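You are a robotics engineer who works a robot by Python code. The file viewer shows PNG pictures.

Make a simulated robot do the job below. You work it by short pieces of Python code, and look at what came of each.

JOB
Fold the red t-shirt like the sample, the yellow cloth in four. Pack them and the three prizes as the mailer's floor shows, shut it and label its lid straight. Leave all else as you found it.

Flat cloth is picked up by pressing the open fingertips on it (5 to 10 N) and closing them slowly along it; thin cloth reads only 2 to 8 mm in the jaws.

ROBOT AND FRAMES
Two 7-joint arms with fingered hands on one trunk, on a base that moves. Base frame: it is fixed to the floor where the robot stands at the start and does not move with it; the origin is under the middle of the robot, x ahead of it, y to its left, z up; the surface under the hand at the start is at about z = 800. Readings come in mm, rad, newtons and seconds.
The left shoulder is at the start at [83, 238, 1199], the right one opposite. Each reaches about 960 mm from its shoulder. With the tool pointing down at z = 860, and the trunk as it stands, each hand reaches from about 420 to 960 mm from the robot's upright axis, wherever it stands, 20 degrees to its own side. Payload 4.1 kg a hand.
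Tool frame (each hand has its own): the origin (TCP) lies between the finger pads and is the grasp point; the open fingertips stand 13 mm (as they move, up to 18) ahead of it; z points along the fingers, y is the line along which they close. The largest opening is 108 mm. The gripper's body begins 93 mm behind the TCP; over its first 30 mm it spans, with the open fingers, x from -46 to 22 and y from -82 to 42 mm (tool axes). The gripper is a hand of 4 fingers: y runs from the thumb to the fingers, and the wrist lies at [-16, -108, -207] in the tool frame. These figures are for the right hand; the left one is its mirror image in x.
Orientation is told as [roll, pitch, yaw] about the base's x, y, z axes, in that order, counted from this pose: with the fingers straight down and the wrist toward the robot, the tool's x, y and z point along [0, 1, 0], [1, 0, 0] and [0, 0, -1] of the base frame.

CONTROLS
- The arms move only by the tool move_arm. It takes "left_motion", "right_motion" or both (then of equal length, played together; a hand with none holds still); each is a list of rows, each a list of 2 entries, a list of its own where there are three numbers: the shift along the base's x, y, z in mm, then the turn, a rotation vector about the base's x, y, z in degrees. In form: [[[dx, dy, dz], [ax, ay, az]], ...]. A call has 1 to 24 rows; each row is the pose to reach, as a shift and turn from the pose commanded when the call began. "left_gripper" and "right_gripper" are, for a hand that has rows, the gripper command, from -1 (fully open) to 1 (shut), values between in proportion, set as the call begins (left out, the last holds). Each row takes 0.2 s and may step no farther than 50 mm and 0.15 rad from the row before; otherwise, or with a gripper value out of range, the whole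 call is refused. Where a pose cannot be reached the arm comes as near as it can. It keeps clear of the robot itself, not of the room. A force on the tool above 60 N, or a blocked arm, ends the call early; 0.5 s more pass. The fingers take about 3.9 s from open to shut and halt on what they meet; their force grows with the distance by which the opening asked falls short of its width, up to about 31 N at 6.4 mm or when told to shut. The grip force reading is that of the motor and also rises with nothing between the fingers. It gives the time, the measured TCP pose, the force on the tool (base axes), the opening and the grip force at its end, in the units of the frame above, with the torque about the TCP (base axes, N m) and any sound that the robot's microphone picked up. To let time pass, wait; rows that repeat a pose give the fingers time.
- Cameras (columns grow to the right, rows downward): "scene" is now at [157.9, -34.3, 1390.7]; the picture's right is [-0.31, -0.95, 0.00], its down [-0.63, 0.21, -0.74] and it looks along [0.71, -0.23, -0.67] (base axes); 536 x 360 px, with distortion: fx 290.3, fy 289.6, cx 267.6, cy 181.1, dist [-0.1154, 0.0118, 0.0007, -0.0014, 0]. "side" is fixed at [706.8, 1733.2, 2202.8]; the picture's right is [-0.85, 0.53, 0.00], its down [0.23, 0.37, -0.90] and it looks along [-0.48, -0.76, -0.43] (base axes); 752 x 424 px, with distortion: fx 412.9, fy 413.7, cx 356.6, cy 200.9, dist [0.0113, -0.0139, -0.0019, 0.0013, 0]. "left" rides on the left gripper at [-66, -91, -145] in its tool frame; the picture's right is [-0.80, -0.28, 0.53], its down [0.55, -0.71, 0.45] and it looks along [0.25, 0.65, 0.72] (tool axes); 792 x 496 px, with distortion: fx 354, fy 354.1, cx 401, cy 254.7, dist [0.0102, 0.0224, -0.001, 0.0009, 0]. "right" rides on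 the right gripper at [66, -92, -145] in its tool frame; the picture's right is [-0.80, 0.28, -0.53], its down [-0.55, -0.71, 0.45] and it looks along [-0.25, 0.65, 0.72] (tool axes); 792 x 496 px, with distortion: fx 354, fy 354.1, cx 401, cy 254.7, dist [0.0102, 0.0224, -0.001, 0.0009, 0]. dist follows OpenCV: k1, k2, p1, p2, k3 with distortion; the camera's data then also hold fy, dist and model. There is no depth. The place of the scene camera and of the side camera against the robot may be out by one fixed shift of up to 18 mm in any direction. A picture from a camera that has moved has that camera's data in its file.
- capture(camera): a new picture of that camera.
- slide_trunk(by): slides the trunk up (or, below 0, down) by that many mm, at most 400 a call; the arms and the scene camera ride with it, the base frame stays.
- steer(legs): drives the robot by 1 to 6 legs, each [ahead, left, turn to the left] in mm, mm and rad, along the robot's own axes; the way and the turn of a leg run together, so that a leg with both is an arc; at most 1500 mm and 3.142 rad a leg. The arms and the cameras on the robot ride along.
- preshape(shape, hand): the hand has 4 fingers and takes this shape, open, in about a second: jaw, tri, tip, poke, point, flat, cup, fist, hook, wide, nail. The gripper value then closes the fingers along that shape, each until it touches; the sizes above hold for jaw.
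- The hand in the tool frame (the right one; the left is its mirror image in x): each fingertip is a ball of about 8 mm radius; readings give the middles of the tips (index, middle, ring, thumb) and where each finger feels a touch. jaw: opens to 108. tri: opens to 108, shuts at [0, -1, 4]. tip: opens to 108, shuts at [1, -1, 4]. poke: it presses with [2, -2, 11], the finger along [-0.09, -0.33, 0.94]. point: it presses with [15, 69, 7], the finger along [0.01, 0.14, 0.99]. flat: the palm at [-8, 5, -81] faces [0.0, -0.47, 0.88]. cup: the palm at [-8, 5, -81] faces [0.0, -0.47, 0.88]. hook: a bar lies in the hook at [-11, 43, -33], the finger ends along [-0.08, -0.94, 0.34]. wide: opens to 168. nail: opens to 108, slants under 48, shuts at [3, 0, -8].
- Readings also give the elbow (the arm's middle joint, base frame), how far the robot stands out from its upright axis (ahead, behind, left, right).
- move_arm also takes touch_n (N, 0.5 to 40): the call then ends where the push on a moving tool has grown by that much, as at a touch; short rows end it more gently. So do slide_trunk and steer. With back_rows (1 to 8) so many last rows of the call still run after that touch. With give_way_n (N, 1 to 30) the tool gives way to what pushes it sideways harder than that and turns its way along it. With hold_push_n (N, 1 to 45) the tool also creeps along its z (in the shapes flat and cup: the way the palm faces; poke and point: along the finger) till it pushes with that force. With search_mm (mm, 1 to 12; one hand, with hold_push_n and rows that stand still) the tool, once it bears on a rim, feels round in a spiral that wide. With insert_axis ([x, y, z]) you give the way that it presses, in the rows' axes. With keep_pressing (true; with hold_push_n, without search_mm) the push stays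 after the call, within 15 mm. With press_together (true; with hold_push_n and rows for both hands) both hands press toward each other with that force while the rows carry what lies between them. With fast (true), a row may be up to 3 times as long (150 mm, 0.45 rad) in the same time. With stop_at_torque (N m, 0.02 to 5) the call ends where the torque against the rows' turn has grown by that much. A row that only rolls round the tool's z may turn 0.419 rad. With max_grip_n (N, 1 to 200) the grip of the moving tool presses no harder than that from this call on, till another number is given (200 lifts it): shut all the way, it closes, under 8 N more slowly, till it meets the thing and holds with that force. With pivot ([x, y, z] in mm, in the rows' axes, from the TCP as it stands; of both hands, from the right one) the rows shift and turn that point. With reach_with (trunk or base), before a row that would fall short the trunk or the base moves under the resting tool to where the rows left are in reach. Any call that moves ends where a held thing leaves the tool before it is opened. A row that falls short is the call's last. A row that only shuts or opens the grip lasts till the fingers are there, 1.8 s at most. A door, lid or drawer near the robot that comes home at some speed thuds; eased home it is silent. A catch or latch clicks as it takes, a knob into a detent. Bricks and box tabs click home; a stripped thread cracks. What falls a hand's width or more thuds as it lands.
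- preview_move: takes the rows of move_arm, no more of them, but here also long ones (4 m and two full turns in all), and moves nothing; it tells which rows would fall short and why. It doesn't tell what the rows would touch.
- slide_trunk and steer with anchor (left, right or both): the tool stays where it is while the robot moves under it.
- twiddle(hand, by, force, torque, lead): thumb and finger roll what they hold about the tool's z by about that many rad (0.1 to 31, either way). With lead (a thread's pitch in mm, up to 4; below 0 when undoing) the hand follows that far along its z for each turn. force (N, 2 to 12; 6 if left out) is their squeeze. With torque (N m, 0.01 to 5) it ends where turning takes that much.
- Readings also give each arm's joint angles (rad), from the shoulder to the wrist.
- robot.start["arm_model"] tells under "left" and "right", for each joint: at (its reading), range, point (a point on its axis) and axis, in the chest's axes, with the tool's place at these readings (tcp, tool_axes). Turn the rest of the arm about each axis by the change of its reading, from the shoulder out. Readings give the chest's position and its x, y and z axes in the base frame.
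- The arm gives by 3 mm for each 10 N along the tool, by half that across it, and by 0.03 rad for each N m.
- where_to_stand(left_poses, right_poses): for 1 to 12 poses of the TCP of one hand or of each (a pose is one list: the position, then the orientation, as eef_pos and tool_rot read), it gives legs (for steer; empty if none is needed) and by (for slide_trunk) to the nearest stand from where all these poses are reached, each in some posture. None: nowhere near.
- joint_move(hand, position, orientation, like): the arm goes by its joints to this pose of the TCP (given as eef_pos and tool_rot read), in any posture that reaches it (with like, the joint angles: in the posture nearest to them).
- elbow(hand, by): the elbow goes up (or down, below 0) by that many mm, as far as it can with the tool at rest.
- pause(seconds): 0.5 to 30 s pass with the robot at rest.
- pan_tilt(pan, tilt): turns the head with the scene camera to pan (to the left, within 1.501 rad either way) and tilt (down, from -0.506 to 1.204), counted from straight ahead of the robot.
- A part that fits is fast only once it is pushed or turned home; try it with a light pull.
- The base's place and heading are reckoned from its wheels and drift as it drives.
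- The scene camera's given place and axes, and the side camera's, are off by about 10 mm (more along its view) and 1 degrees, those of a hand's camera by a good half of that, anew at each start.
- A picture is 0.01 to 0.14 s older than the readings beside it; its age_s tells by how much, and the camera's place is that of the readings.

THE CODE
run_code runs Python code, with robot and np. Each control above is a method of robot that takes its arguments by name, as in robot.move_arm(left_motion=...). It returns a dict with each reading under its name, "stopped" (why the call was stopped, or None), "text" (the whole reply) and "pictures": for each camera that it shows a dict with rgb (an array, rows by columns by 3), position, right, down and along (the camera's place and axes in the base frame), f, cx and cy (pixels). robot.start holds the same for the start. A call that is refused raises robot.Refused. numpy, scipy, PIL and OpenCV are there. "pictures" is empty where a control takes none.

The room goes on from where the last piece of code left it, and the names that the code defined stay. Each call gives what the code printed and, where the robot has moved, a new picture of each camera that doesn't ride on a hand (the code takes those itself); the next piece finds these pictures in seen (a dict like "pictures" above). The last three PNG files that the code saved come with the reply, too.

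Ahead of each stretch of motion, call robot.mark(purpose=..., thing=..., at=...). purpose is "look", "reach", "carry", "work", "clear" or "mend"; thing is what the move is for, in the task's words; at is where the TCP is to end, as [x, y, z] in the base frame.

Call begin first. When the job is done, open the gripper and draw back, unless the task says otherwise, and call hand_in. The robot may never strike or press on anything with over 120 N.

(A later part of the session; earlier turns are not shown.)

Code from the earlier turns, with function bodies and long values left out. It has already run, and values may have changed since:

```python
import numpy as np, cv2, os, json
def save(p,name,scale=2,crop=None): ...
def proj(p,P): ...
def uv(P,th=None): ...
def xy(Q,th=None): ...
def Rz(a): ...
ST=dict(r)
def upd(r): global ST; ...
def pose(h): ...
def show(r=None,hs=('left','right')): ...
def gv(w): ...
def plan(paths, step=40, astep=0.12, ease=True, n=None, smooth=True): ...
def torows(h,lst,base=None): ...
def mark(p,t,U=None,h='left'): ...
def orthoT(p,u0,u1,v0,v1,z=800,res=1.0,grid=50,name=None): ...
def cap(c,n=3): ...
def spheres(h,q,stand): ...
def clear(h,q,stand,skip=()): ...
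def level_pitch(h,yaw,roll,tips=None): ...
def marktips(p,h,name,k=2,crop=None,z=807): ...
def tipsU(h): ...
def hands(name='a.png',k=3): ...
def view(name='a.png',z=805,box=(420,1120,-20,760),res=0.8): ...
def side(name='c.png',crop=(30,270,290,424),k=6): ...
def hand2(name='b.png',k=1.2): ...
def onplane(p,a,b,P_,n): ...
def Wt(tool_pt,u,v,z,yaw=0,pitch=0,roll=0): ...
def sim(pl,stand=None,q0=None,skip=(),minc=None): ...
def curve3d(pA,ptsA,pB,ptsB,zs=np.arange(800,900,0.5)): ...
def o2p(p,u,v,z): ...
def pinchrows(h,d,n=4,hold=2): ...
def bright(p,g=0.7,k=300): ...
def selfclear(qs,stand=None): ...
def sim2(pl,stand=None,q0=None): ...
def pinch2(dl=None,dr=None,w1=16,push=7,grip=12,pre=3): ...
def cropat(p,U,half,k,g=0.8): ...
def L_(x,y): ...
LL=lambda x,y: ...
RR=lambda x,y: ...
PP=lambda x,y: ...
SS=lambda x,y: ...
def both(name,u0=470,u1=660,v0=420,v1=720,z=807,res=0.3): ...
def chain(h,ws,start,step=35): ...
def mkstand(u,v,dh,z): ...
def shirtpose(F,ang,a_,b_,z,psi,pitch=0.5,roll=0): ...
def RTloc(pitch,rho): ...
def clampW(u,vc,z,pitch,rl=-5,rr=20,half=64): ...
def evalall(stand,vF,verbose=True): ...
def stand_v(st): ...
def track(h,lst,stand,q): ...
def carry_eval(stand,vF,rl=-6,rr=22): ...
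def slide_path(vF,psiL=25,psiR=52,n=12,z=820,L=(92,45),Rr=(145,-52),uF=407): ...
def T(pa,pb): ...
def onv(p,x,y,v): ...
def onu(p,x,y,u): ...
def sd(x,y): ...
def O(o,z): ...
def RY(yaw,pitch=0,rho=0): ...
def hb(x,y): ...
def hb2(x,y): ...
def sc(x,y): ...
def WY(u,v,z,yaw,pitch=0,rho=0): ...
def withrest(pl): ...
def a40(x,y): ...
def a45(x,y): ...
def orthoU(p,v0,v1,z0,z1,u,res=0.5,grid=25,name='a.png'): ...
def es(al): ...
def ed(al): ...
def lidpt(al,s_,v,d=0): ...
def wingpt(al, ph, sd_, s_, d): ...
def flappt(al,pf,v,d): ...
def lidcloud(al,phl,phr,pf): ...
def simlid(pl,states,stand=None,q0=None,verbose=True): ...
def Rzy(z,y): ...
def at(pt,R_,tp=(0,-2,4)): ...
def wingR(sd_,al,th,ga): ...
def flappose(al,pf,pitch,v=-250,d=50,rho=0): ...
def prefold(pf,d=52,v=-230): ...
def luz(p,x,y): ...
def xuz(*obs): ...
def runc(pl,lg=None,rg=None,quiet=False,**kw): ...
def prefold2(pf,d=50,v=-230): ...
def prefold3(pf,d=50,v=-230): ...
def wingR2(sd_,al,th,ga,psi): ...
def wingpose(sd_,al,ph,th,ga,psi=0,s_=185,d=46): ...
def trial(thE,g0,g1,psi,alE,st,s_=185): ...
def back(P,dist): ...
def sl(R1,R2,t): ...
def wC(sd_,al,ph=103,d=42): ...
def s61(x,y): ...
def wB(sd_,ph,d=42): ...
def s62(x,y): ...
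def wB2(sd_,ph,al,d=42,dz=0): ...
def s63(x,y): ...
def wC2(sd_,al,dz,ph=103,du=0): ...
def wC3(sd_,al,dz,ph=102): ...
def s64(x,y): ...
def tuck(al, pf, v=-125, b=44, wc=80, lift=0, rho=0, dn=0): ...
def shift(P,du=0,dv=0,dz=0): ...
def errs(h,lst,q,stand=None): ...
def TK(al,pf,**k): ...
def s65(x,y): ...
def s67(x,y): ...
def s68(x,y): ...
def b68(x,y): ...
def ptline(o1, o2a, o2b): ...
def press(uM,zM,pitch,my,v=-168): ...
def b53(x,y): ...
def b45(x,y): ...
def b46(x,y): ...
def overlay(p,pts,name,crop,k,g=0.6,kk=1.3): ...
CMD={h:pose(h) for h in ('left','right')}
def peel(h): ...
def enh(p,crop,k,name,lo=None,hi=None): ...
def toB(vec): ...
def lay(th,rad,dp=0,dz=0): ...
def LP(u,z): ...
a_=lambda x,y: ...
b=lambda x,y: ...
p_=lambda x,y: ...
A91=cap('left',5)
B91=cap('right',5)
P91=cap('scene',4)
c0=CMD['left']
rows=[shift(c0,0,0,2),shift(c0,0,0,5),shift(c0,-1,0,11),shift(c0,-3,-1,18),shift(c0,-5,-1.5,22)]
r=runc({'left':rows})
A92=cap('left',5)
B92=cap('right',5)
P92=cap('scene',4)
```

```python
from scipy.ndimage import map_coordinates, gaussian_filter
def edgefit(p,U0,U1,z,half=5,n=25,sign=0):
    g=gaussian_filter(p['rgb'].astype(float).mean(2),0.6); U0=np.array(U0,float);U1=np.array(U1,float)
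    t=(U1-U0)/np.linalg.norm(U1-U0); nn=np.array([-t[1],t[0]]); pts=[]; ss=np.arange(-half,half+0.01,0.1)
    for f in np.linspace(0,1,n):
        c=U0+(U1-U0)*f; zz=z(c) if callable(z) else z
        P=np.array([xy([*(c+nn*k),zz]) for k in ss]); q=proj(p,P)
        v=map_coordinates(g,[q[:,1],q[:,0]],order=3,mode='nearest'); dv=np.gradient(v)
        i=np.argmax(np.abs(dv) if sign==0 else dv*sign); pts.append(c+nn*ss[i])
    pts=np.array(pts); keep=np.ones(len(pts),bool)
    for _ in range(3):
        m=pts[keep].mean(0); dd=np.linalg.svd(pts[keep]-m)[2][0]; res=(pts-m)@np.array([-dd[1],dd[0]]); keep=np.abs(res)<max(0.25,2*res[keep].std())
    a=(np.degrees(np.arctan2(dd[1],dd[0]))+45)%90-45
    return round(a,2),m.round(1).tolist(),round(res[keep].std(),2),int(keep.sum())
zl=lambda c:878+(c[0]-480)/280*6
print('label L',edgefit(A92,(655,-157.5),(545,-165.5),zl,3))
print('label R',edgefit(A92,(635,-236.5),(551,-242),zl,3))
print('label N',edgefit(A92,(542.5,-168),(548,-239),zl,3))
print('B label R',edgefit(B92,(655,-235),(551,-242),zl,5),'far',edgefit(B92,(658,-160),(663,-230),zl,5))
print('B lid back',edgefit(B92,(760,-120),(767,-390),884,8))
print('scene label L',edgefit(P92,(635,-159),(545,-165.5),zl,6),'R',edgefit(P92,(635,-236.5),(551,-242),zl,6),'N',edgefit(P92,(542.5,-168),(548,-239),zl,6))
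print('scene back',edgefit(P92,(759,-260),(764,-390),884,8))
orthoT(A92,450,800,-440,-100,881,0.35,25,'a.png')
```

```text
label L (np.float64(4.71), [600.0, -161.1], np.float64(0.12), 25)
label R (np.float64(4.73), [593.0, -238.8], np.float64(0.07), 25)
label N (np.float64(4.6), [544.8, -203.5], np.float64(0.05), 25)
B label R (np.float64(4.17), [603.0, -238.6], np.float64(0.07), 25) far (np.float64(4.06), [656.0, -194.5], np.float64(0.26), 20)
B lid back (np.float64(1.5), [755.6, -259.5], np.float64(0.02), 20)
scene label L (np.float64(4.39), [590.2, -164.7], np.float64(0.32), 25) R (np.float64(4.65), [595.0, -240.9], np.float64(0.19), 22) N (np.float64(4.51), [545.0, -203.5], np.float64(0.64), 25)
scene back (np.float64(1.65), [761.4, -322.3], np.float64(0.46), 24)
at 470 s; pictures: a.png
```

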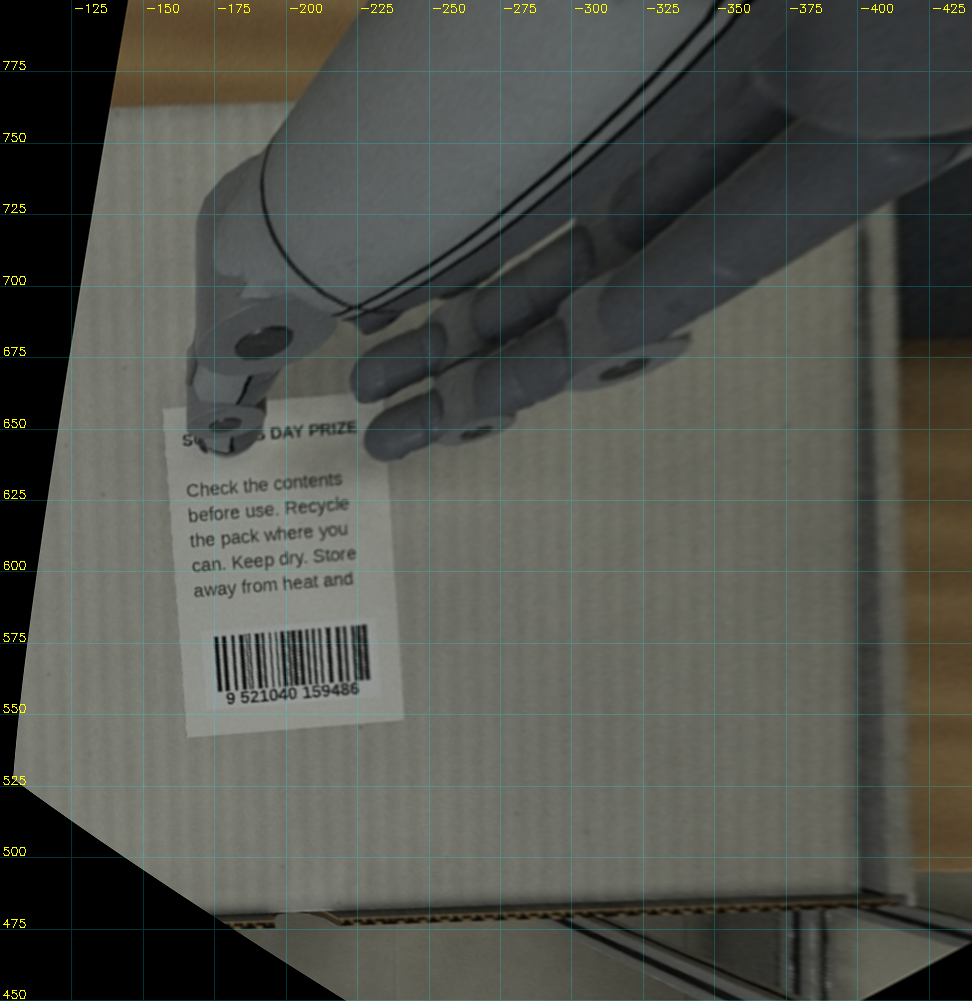

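```python
w1=WY(636,-197,896,-85.5,0.6,0)
pl=plan({'left':[w1]},step=7,astep=0.04)
mark('mend','label',[636,-200,893])
r=runc(pl,quiet=True); print(uv(r['left_contact_force']))
def turn_about(P,piv,deg):
    Rr=Rz(np.radians(deg)); c=xy([piv[0],piv[1],0.]); c[2]=P[0][2]
    return (c+Rr@(P[0]-c),Rr@P[1])
rows=[w1]*3+[turn_about(w1,(575,-202),a) for a in (-0.6,-1.5,-2.4,-3.1)]
r=runc({'left':rows},hold_push_n=3,keep_pressing=True)
print(tipsU('left'))
A93=cap('left',5); B93=cap('right',5)
orthoT(A93,520,720,-290,-120,880,0.18,25,'a.png')
print('label L',edgefit(A93,(625,-161),(545,-165),zl,5),'R',edgefit(A93,(620,-238),(551,-241),zl,5),'N',edgefit(A93,(543.5,-168),(547,-239),zl,4))
```

```text
[4.1 1.5 2.6]
t 472.7 stopped: None | base [  22. -202.] -0.002 chest z 1276.1
  left uvz [ 636.6 -199.4  894.3] ypr [-88.2   0.5  -0.2] F [1.  1.7 1.2] w 31.4 g 0.1 elb [ 479.  141. 1282.] q [1.48, 0.65, -2.03, 1.37, -0.39, 0.45, 1.71]
    left_still pressing with : 3
    left joints allow a turn about the tool's z of : [6.283, -3.491]
[[627.9, -222.4, 891.5], [647.7, -220.7, 890.7], [665.4, -221.4, 892.3], [636.6, -175.5, 890.8]]
label L (np.float64(4.72), [579.6, -162.7], np.float64(0.11), 20) R (np.float64(4.77), [585.5, -239.5], np.float64(0.06), 25) N (np.float64(4.57), [545.0, -203.5], np.float64(0.04), 25)
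at 473 s; pictures: scene, side, a.png
```

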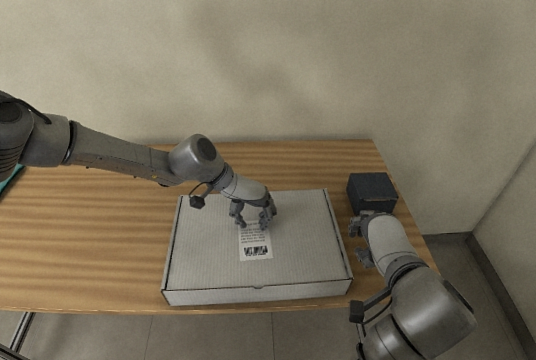

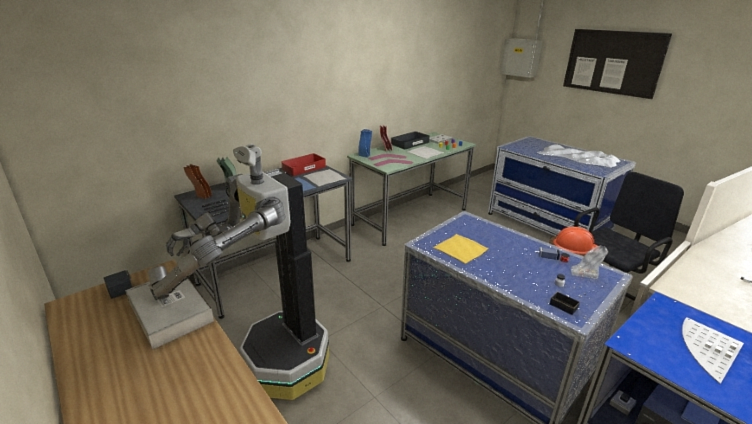

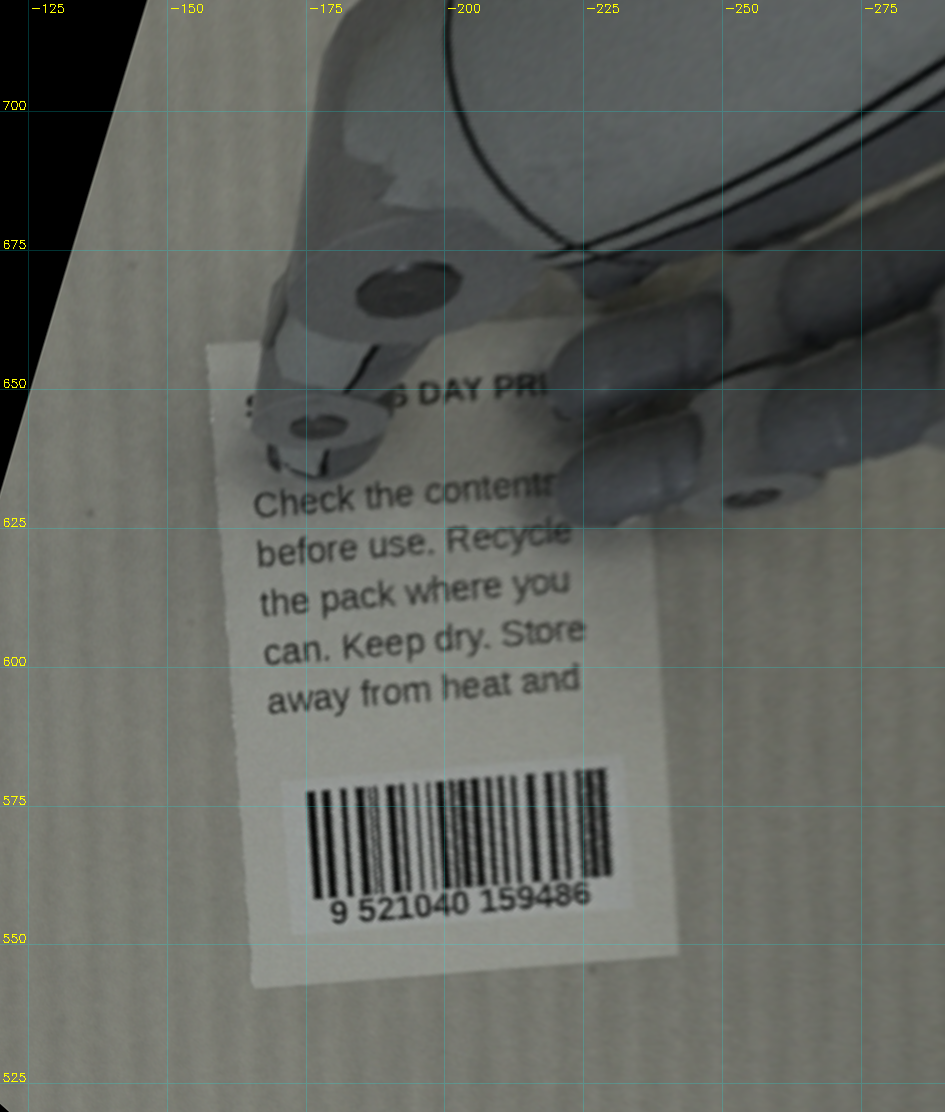

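```python
mark('mend','label',[636,-203,893])
r=upd(robot.move_arm(left_motion=[[[0,0,0],[0,0,0]]]*3,hold_push_n=4.5,keep_pressing=True)); show(r,('left',))
if any(t is not None for t in r.get('left_touch',[None])):
    c0=pose('left'); CMD['left']=c0
    r=runc({'left':[turn_about(c0,(575,-202),a) for a in (-0.6,-1.5,-2.4,-3.1)]},hold_push_n=4.5,keep_pressing=True)
print(tipsU('left'))
A94=cap('left',5); B94=cap('right',5)
orthoT(A94,520,720,-290,-120,880,0.18,25,'a.png')
print('label L',edgefit(A94,(625,-161),(545,-165),zl,5),'R',edgefit(A94,(615,-238),(551,-241),zl,5),'N',edgefit(A94,(543.5,-168),(547,-239),zl,4))
print('B lid back',edgefit(B94,(756,-280),(759,-385),884,8))
```

```text
t 473.4 stopped: None | base [  22. -202.] -0.002 chest z 1276.1
  left uvz [ 636.7 -199.4  892.8] ypr [-88.2   0.5  -0.2] F [0.2 1.1 3.1] w 31.4 g 0.0 elb [ 479.  141. 1281.] q [1.48, 0.64, -2.03, 1.37, -0.39, 0.44, 1.71]
    left_mean force : [0.17, 1.54, 2.6]
    left_still pressing with : 4.5
    right_mean force : [0.66, -0.72, 0.6]
    left joints allow a turn about the tool's z of : [6.283, -3.491]
[[628.0, -222.3, 890.0], [647.8, -220.7, 889.2], [665.5, -221.3, 890.8], [636.7, -175.4, 889.3]]
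label L (np.float64(2.03), [584.0, -163.1], np.float64(1.05), 20) R (np.float64(4.83), [583.0, -239.6], np.float64(0.07), 25) N (np.float64(4.64), [545.0, -203.5], np.float64(0.04), 25)
B lid back (np.float64(2.45), [756.0, -332.5], np.float64(0.9), 25)
at 473 s; pictures: scene, side, a.png
```

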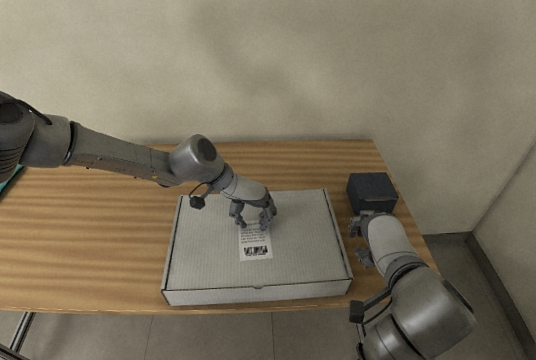

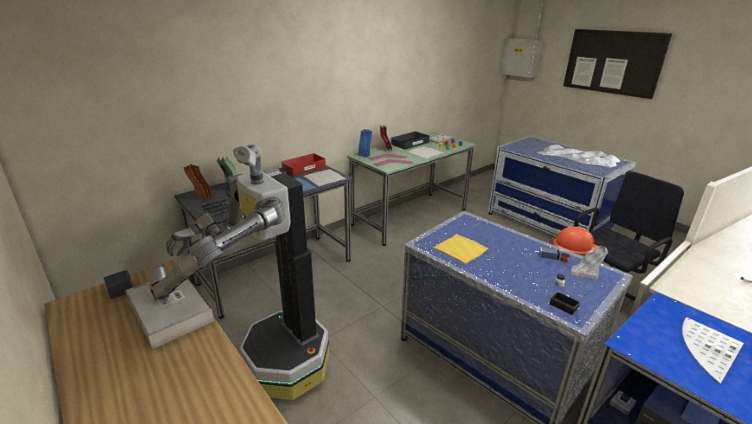

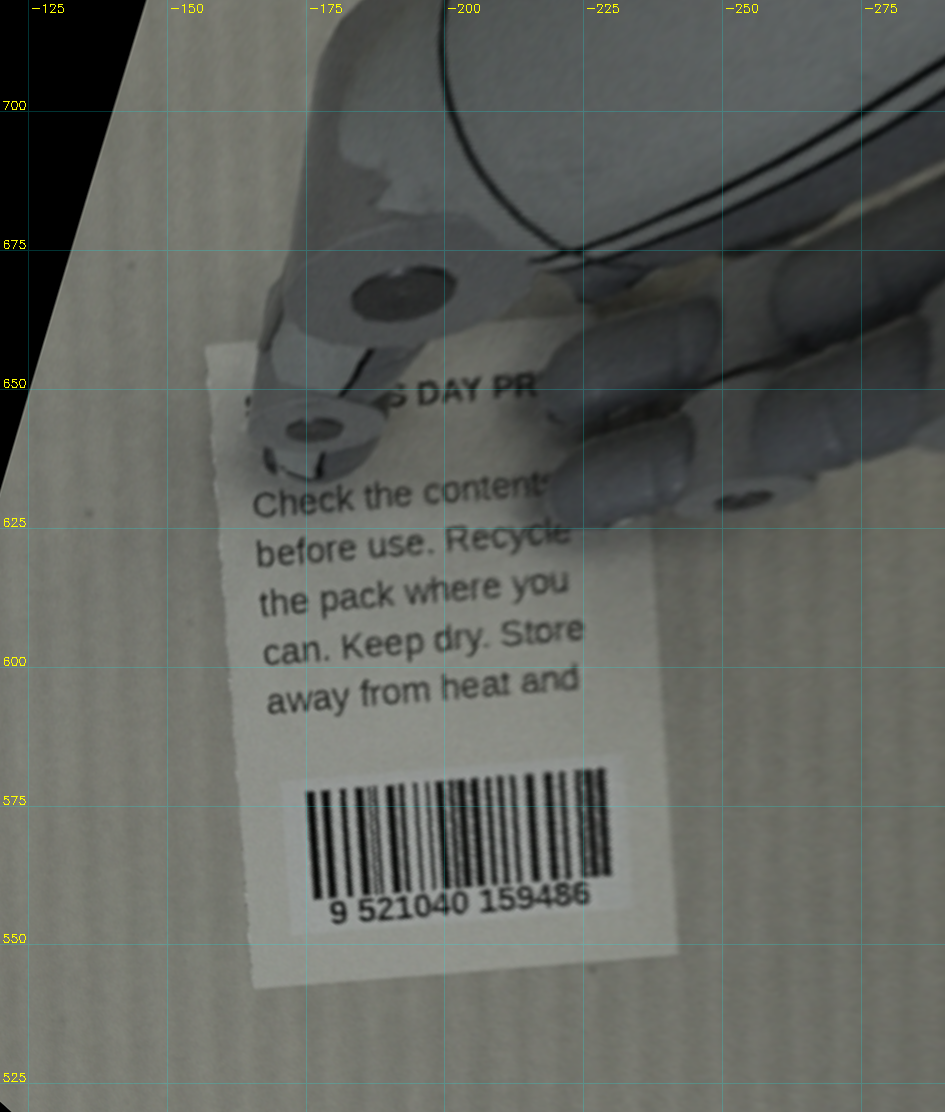

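```python
r=upd(robot.move_arm(left_motion=[[[0,0,0],[0,0,0]]]*3,hold_push_n=6,keep_pressing=True)); show(r,('left',))
if any(t is not None for t in r.get('left_touch',[None])):
    c0=pose('left'); CMD['left']=c0
    r=runc({'left':[turn_about(c0,(575,-202),a) for a in (-0.6,-1.5,-2.4,-3.1)]},hold_push_n=5.5,keep_pressing=True)
print(tipsU('left'))
A94=cap('left',5); B94=cap('right',5)
orthoT(A94,520,720,-290,-120,880,0.18,25,'a.png')
print('label L',edgefit(A94,(615,-161.5),(545,-165),zl,3),'R',edgefit(A94,(615,-238),(551,-241),zl,5),'N',edgefit(A94,(543.5,-168),(547,-239),zl,4))
print('B lid back',edgefit(B94,(757,-330),(758.5,-388),884,5))
```

```text
t 474.2 stopped: None | base [  22. -202.] -0.002 chest z 1276.1
  left uvz [ 636.7 -199.3  892.7] ypr [-88.2   0.4  -0.1] F [-0.1  0.4  5.6] w 28.9 g 0.0 elb [ 479.  140. 1281.] q [1.48, 0.64, -2.03, 1.36, -0.39, 0.45, 1.71]
    left_mean force : [0.45, 1.06, 4.75]
    left_still pressing with : 6
    left_touch : [None, None, None, [-2.0, -27.4, 12.9]]
    right_mean force : [0.67, -0.75, 0.56]
    left joints allow a turn about the tool's z of : [6.283, -3.491]
t 475.4 stopped: None | base [  22. -202.] -0.002 chest z 1276.1
  left uvz [ 636.7 -202.1  892.3] ypr [-91.6   0.7  -0.1] F [0.8 1.4 3.6] w 31.4 g 0.1 elb [ 480.  137. 1275.] q [1.47, 0.63, -2.01, 1.33, -0.39, 0.5, 1.66]
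    left_still pressing with : 5.5
    left_touch : [None, None, None, [-1.8, -27.2, 12.8]]
    left joints allow a turn about the tool's z of : [6.283, -3.491]
[[626.7, -224.4, 889.6], [646.6, -224.0, 888.7], [664.2, -225.7, 890.4], [638.2, -178.1, 888.7]]
label L (np.float64(4.68), [581.3, -162.4], np.float64(0.12), 24) R (np.float64(4.81), [583.0, -239.5], np.float64(0.05), 25) N (np.float64(4.55), [545.3, -203.5], np.float64(0.04), 25)
B lid back (np.float64(2.41), [757.0, -357.9], np.float64(0.76), 24)
at 475 s; pictures: scene, side, a.png
```

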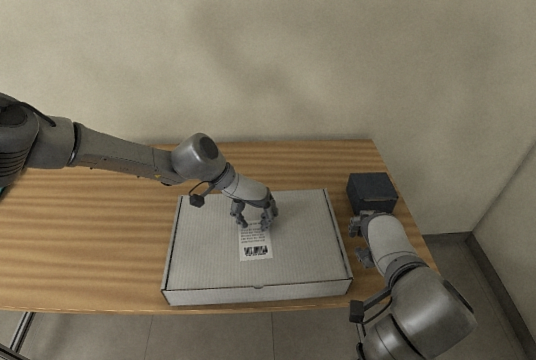

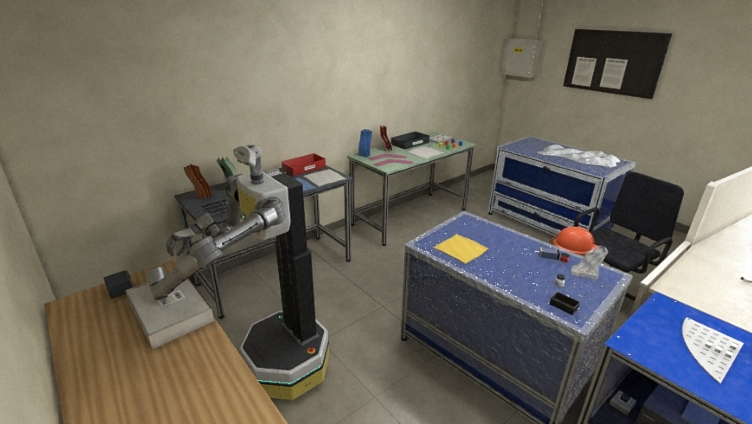

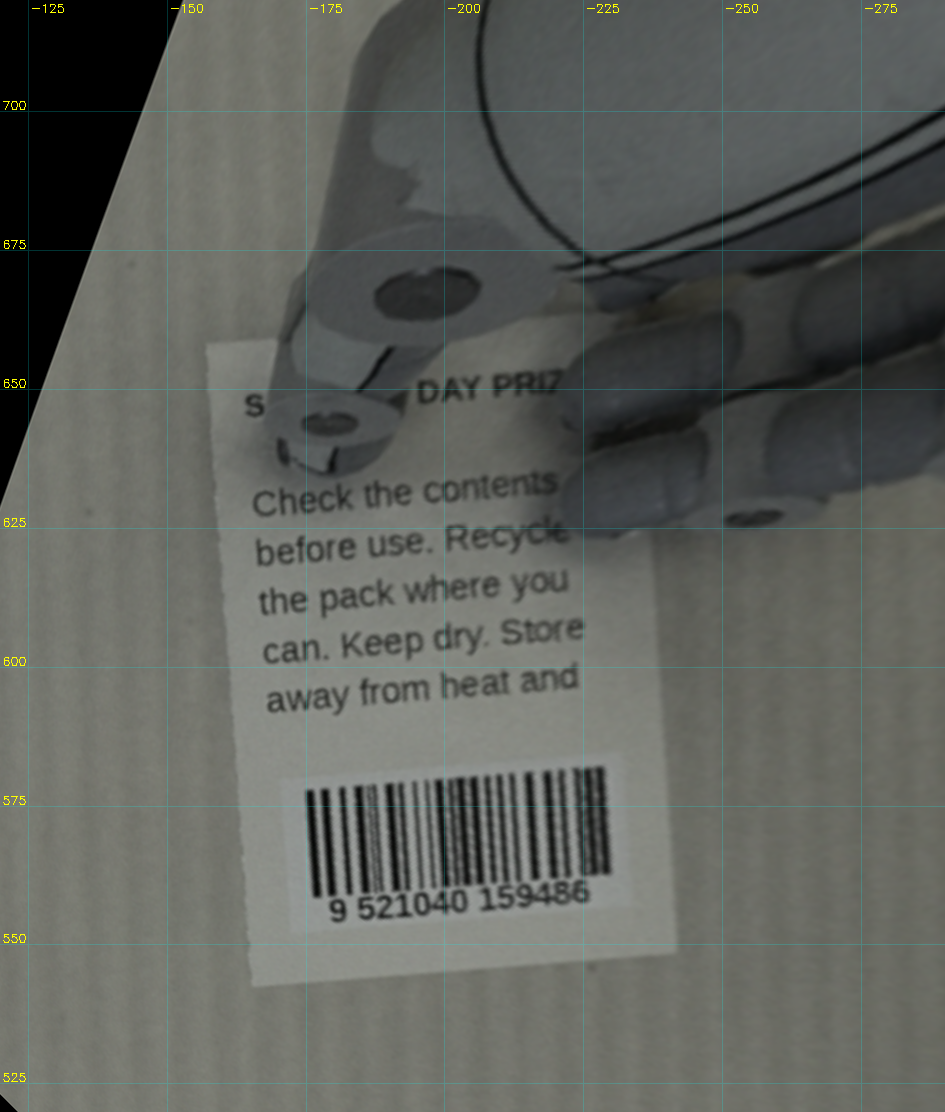

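```python
mark('reach','label',h='right')
r=upd(robot.preshape(shape='flat',hand='right')); show(r)
print(r['right_fingertips'],tipsU('right'))
B95=cap('right',3); save(B95,'a.png',1.6)
P95=cap('scene',3); save(P95,'b.png',4,(200,120,536,360))
```

```text
t 476.3 stopped: None | base [  22. -202.] -0.002 chest z 1276.1
  left uvz [ 636.7 -202.3  893. ] ypr [-91.6   0.6  -0.1] F [1.2 1.1 5.6] w 27.9 g 0.1 elb [ 480.  137. 1276.] q [1.47, 0.63, -2.01, 1.33, -0.39, 0.5, 1.66]
  right uvz [ 500.9 -404.   996.8] ypr [-0.2 29.7  0.1] F [ 0.2 -1.3  0.5] w 103.7 g 0.1 elb [  99. -602.  927.] q [-0.04, 0.48, -0.64, 2.52, -0.45, -1.33, 0.78]
    left_still pressing with : 5.5
    left_touch : [None, None, None, [-1.3, -27.6, 12.6]]
[[11.8, 102.2, -24.6], [-12.3, 111.3, -17.7], [-34.4, 102.1, -21.1], [12.9, 49.5, -26.1]] [[577.5, -392.6, 1068.8], [588.8, -416.7, 1067.3], [579.0, -438.8, 1065.6], [531.0, -391.3, 1044.0]]
at 476 s; pictures: scene, side, a.png, b.png
```

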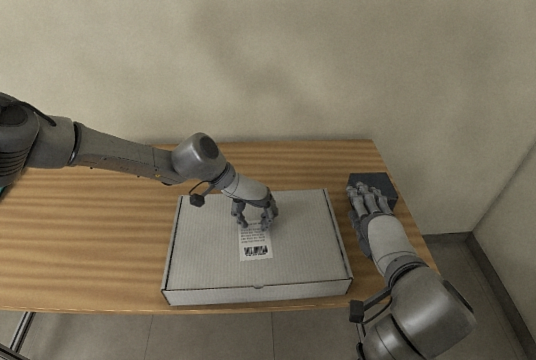

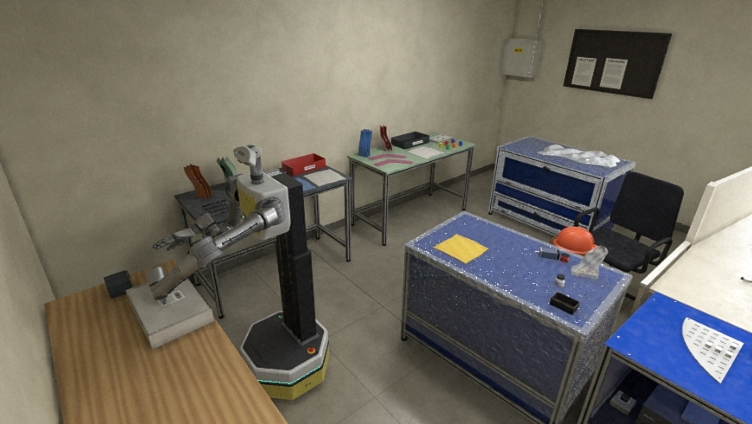

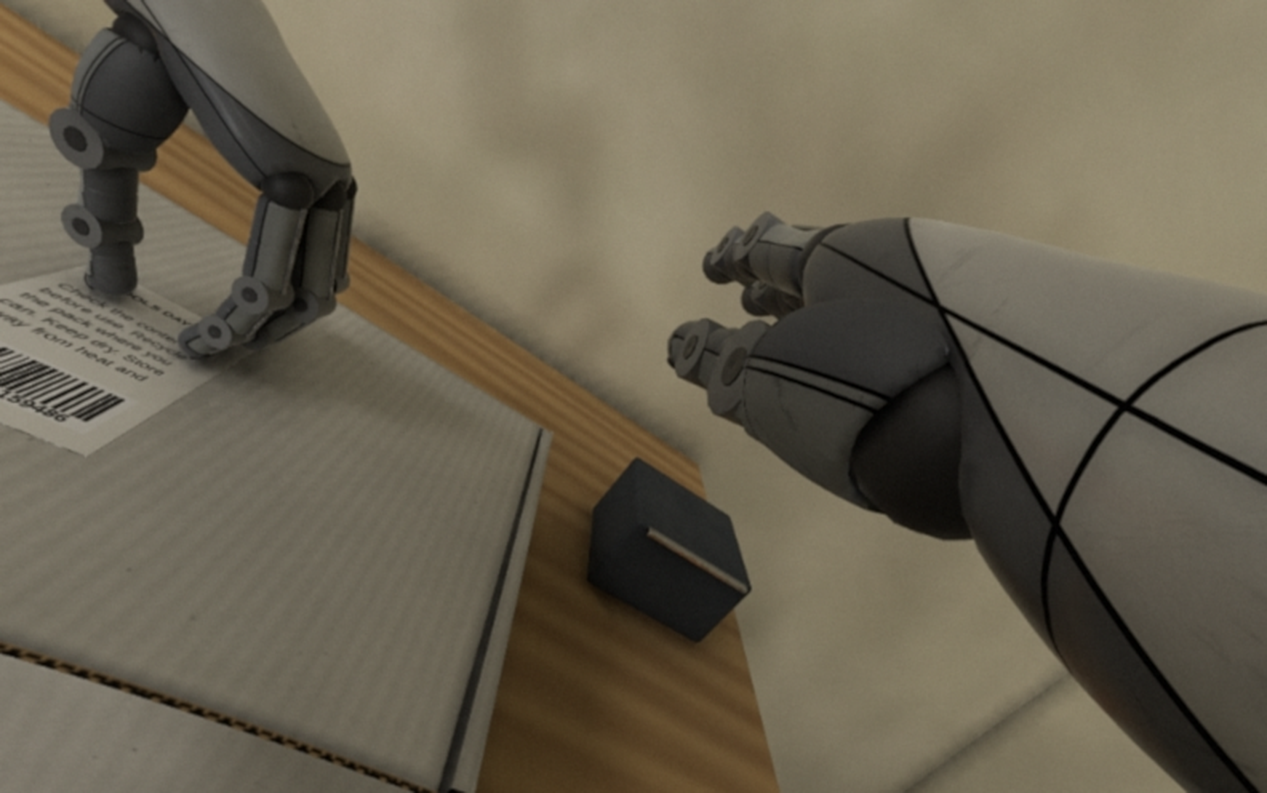

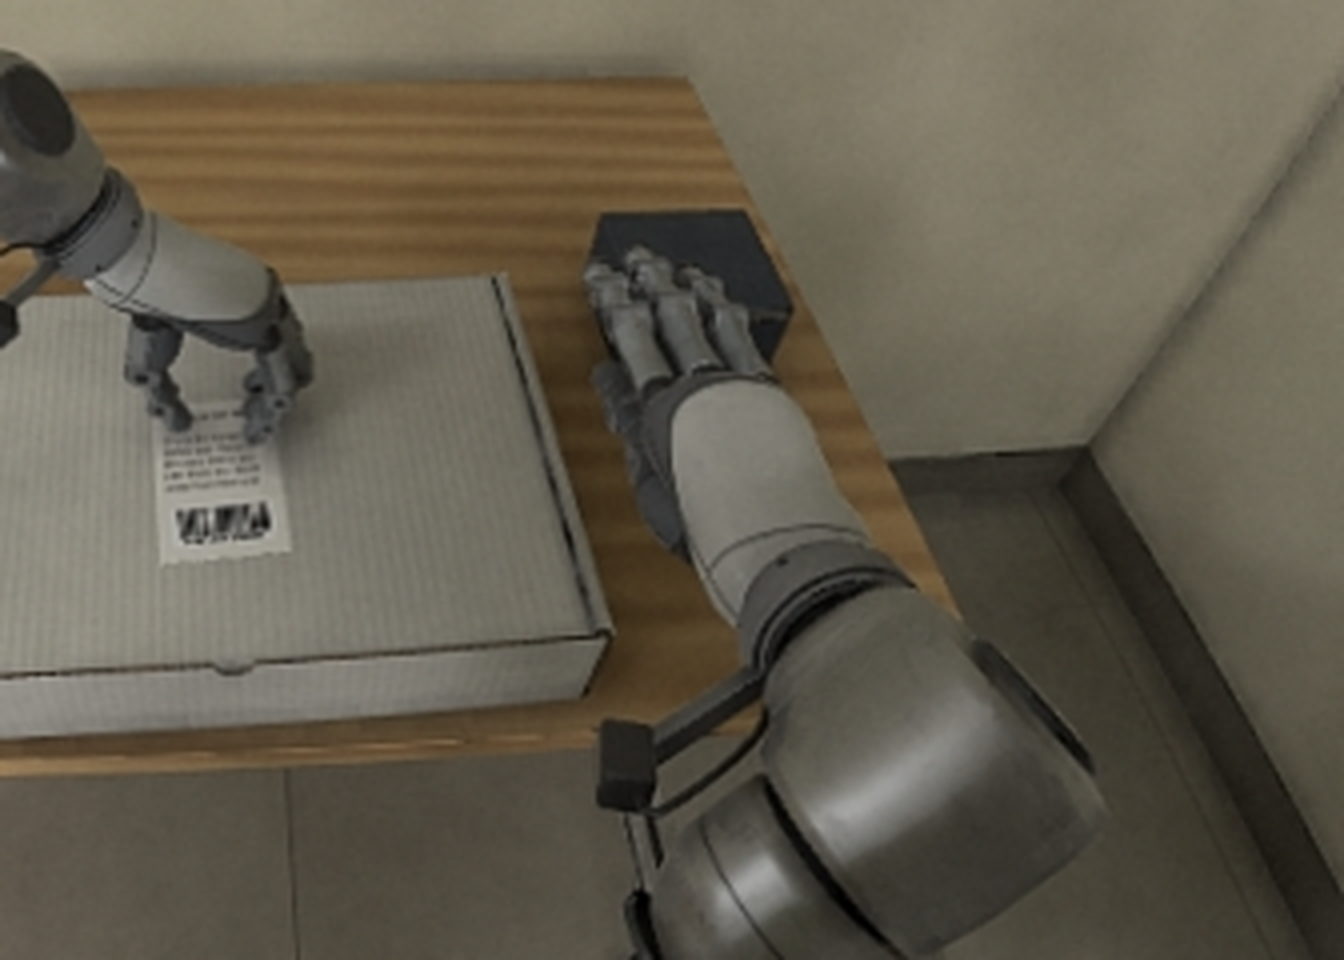

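```python
MT=np.array([-12.3,111.3,-17.7])
def FP(u,v,z,yaw=3): return at([u,v,z],RY(yaw,1,8.4),MT)
ft=np.array(ST['right_fingertips'])
w=FP(644,-186,894); print([uv(w[0]+w[1]@t).round(1).tolist() for t in ft], uv(w[0]))
CMD={h:pose(h) for h in ('left','right')}
pl=plan({'right':[at([610,-350,1010],RY(1,17,4),MT),at([632,-235,940],RY(2.5,5,7.5),MT),FP(644,-186,894)],
         'left':[WY(650,-190,915,-89,0,0),WY(705,-130,925,-83,0,0),WY(722,-108,899,-80,0,0)]},step=30)
q=sim(pl,skip=('box',)); sim2(pl)
lst=chain('right',[FP(644,-186,888),FP(558,-190,886),FP(558,-204,886),FP(644,-202,888)],pl['right'][-1]); print(errs('right',lst,q['right']))
pv=robot.preview_move(right_motion=torows('right',pl['right']+lst,CMD['right'])[:24]); print(pv['text'][:500])
```

```text
[[633.5, -163.7, 904.2], [644.0, -186.0, 894.0], [636.0, -208.8, 894.0], [580.8, -165.6, 904.9]] [ 532.4 -177.1  876.3]
right rows 10 maxerr 8 q [0.25, 0.04, -0.8, 1.99, -0.19, -1.57, 0.86] elb [ 210. -430.  911.] {}
left rows 10 maxerr 0 q [1.38, 0.7, -1.92, 1.07, -0.41, 0.66, 1.69] elb [ 469.  171. 1253.] {}
self (130, 'hand', 'hand', 9)
([0, 0, 0, 0, 0, 0, 0, 0], array([ 0.2,  0.1, -0.8,  2. , -0.2, -1.6,  0.9]))
every row is in reach
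right fingertips at the last pose, as now bent (base frame): [[648.0, -115.0, 898.0], [661.0, -136.0, 887.0], [654.0, -161.0, 887.0], [596.0, -122.0, 898.0]]
at 476 s; pictures: scene, side
```

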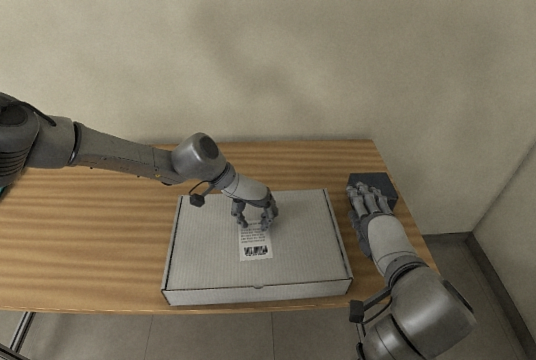

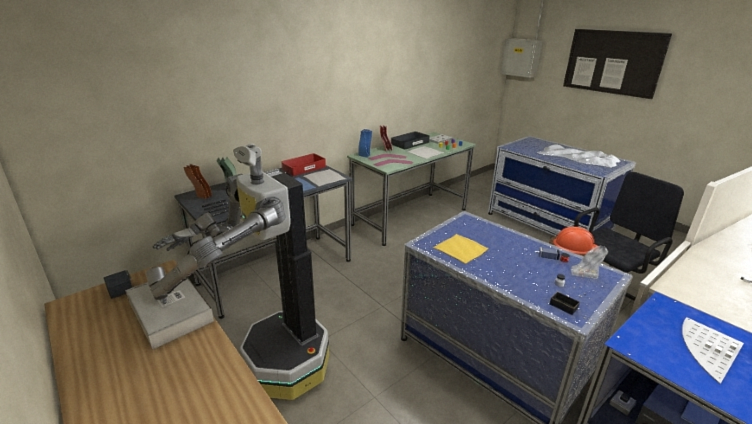

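```python
pl=plan({'right':[at([606,-360,1015],RY(1,18,4),MT),at([632,-235,938],RY(2.5,5,7.5),MT),FP(644,-186,892)],
         'left':[WY(645,-195,916,-90,0,0),WY(705,-130,925,-83,0,0),WY(724,-108,898,-80,0,0)]},step=28)
mark('reach','label',list(uv(pl['right'][-1][0])))
r=runc(pl)
print(tipsU('right'),tipsU('left'))
mark('work','mailer',[724,-108,893])
r=runc({'left':[CMD['left']]*4},hold_push_n=12,keep_pressing=True)
A96=cap('left',5); P96=cap('scene',3)
save(A96,'a.png',1.6); orthoT(A96,520,720,-290,-120,880,0.2,25,'b.png')
print('label L',edgefit(A96,(655,-157.5),(545,-165.5),zl,3),'N',edgefit(A96,(542.5,-168),(548,-239),zl,4))
```

```text
t 479.7 stopped: None | base [  22. -202.] -0.002 chest z 1276.4
  right uvz [ 532.3 -176.5  873.9] ypr [2.7 1.  8.3] F [ 0.2 -1.5  0.8] w 0.0 g 0.0 elb [ 260. -490.  933.] q [0.4, 0.22, -0.97, 2.02, -0.08, -1.6, 1.13]
  left uvz [ 724.7 -108.7  895.5] ypr [-80.2  -0.   -0.1] F [ 0.3 -0.8  0. ] w 30.8 g 0.0 elb [ 471.  164. 1264.] q [1.42, 0.69, -2.0, 1.09, -0.3, 0.63, 1.62]
    left joints allow a turn about the tool's z of : [0.698, -3.491]
    right joints allow a turn about the tool's z of : [0.698, -4.887]
[[635.1, -163.2, 903.1], [646.5, -186.5, 894.8], [638.9, -210.6, 896.6], [584.7, -164.7, 905.5]] [[719.2, -132.6, 892.5], [738.7, -128.2, 891.7], [756.2, -126.4, 893.3], [722.4, -85.7, 892.7]]
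t 480.8 stopped: None | base [  22. -202.] -0.002 chest z 1276.5
  left uvz [ 724.9 -109.1  893.2] ypr [-80.2  -0.    0.1] F [-0.3  2.2 14. ] w 29.8 g 0.0 elb [ 471.  162. 1261.] q [1.41, 0.68, -2.0, 1.08, -0.3, 0.63, 1.62]
    left_mean force : [0.41, 2.1, 9.4]
    left_still pressing with : 12
    left_touch : [None, [14.2, 20.5, 12.7], None, [-2.2, -27.7, 12.9]]
    right_mean force : [0.41, -0.89, 0.88]
    left joints allow a turn about the tool's z of : [0.698, -3.491]
label L (np.float64(4.86), [600.1, -162.5], np.float64(0.33), 25) N (np.float64(4.35), [544.5, -200.4], np.float64(0.69), 19)
at 481 s; pictures: scene, side, a.png, b.png
```

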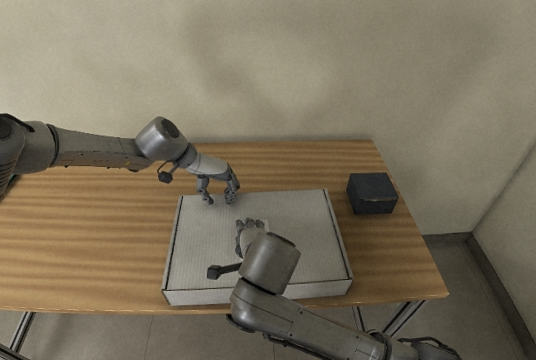

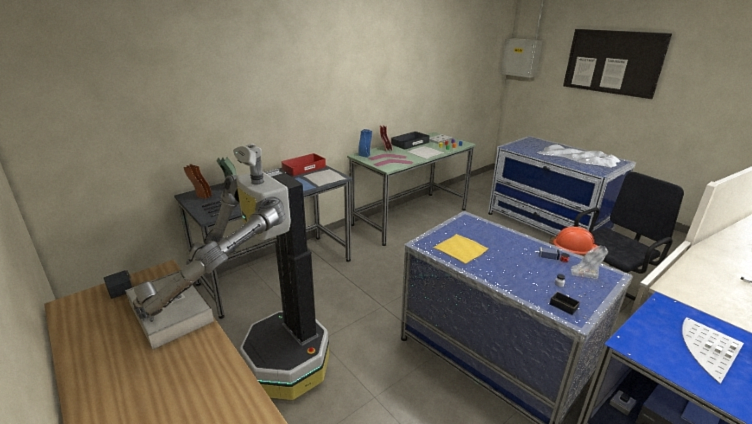

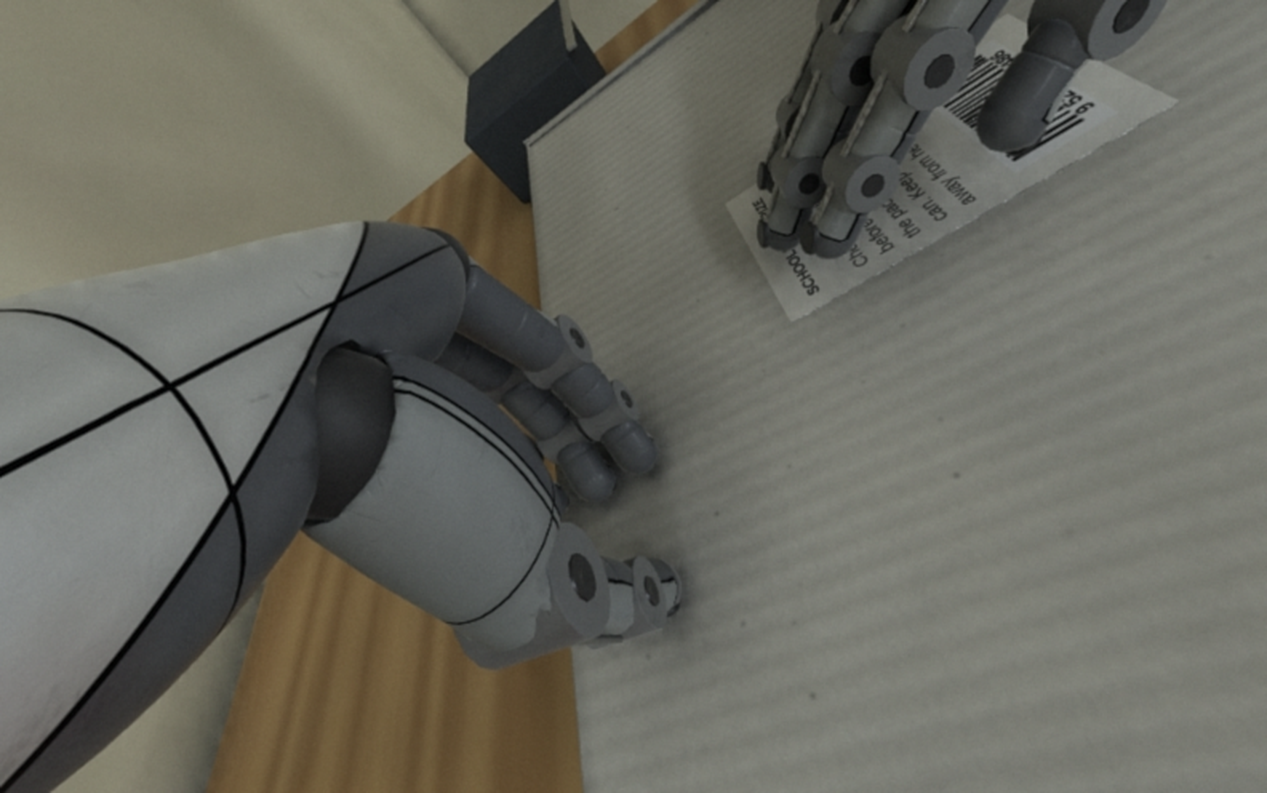

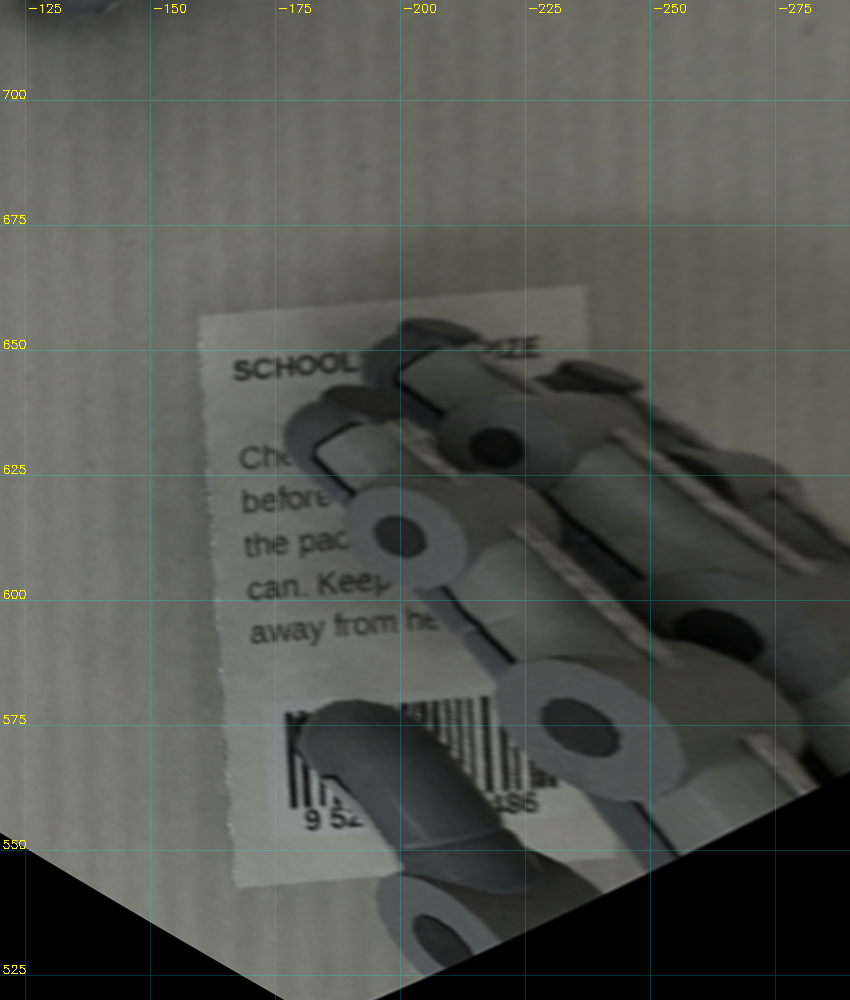

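```python
ft=np.array(ST['right_fingertips']); print(ft.tolist()); MT=ft[1].copy()
def FP(u,v,z,yaw=3): return at([u,v,z],RY(yaw,1,12.5),MT)
w=FP(646,-186,887); print([uv(w[0]+w[1]@t).round(1).tolist() for t in ft])
mark('mend','label',list(uv(w[0])))
pl=plan({'right':[w]},step=3,astep=0.03)
r=runc(pl); print(tipsU('right'))
```

```text
[[12.3, 103.8, -25.8], [-12.4, 113.9, -20.9], [-35.6, 105.2, -26.2], [13.7, 53.4, -29.0]]
[[634.5, -163.5, 897.0], [646.0, -186.0, 887.0], [638.6, -210.2, 887.0], [584.1, -165.5, 899.5]]
t 481.7 stopped: None | base [  22. -202.] -0.002 chest z 1276.4
  right uvz [ 531.7 -175.8  867.2] ypr [ 3.2  1.  12.2] F [ 0.2 -1.8  1.6] w 0.0 g 0.1 elb [ 248. -499.  929.] q [0.36, 0.24, -0.95, 2.02, -0.05, -1.51, 1.13]
    left_still pressing with : 12
    left_touch : [None, [13.5, 19.9, 13.2], None, [-2.0, -26.5, 12.5]]
    right joints allow a turn about the tool's z of : [0.698, -5.934]
[[634.5, -163.5, 896.8], [646.0, -186.0, 886.9], [638.6, -210.3, 887.1], [584.1, -165.6, 899.3]]
at 482 s; pictures: scene, side
```

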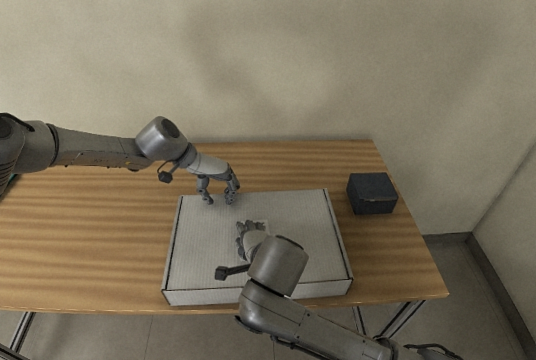

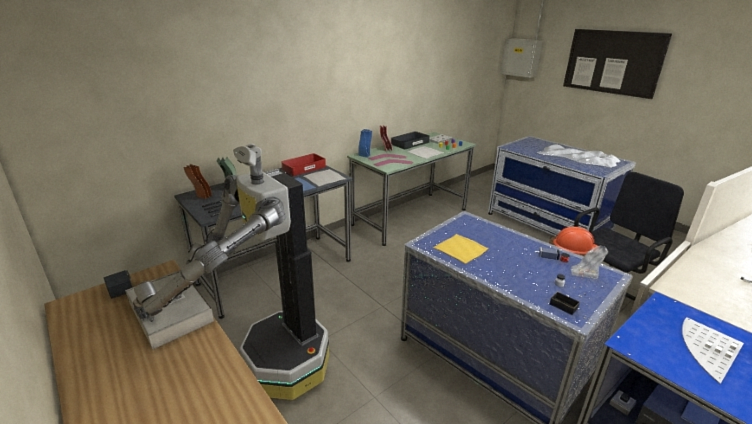

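```python
w=FP(646,-186,884)
r=runc({'right':[FP(646,-186,885.3),w]}); print(tipsU('right'))
if any(t is not None for t in r.get('right_touch',[None])):
    r=runc({'right':[turn_about(w,(575,-202),a) for a in (-0.6,-1.5,-2.5,-3.3)]}); print(tipsU('right'))
A97=cap('left',5)
orthoT(A97,520,720,-290,-120,880,0.2,25,'b.png')
print('label L',edgefit(A97,(653,-160),(547,-166),zl,5),'F',edgefit(A97,(657,-163),(661,-233),zl,5))
print('before F',edgefit(A96,(657,-163),(661,-233),zl,5))
```

```text
t 482.6 stopped: None | base [  22. -202.] -0.002 chest z 1276.4
  right uvz [ 532.  -175.1  865. ] ypr [ 3.1  1.4 12.2] F [ 0.2 -2.   3.3] w 0.0 g 0.1 elb [ 247. -499.  929.] q [0.36, 0.24, -0.95, 2.02, -0.06, -1.5, 1.13]
    left_still pressing with : 12
    left_touch : [None, [14.0, 19.8, 12.7], None, [-1.7, -27.1, 13.3]]
    right_touch : [None, [-13.9, 114.4, -14.9], [-37.0, 105.3, -19.6], None]
    right joints allow a turn about the tool's z of : [0.698, -5.934]
[[634.6, -163.0, 895.3], [647.8, -185.2, 886.0], [640.2, -210.2, 886.7], [584.1, -165.0, 897.5]]
t 483.9 stopped: None | base [  22. -202.] -0.002 chest z 1276.4
  right uvz [ 533.3 -172.8  865.1] ypr [-0.1  1.7 12.3] F [ 1.1 -0.3  3.6] w 0.0 g 0.0 elb [ 244. -490.  926.] q [0.35, 0.21, -0.96, 2.0, -0.11, -1.52, 1.17]
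    left_still pressing with : 12
    left_touch : [None, [13.6, 19.8, 12.9], None, [-2.4, -27.5, 13.1]]
    right_touch : [None, [-11.2, 113.4, -13.9], [-35.9, 105.3, -19.5], None]
    right joints allow a turn about the tool's z of : [0.698, -6.109]
[[636.2, -166.5, 896.0], [647.1, -188.8, 886.8], [637.6, -213.1, 886.1], [585.8, -165.7, 897.9]]
label L (np.float64(4.96), [598.2, -162.9], np.float64(0.36), 22) F (np.float64(5.3), [659.4, -198.2], np.float64(0.98), 20)
before F (np.float64(4.6), [659.8, -196.5], np.float64(0.06), 20)
at 484 s; pictures: scene, side, b.png
```

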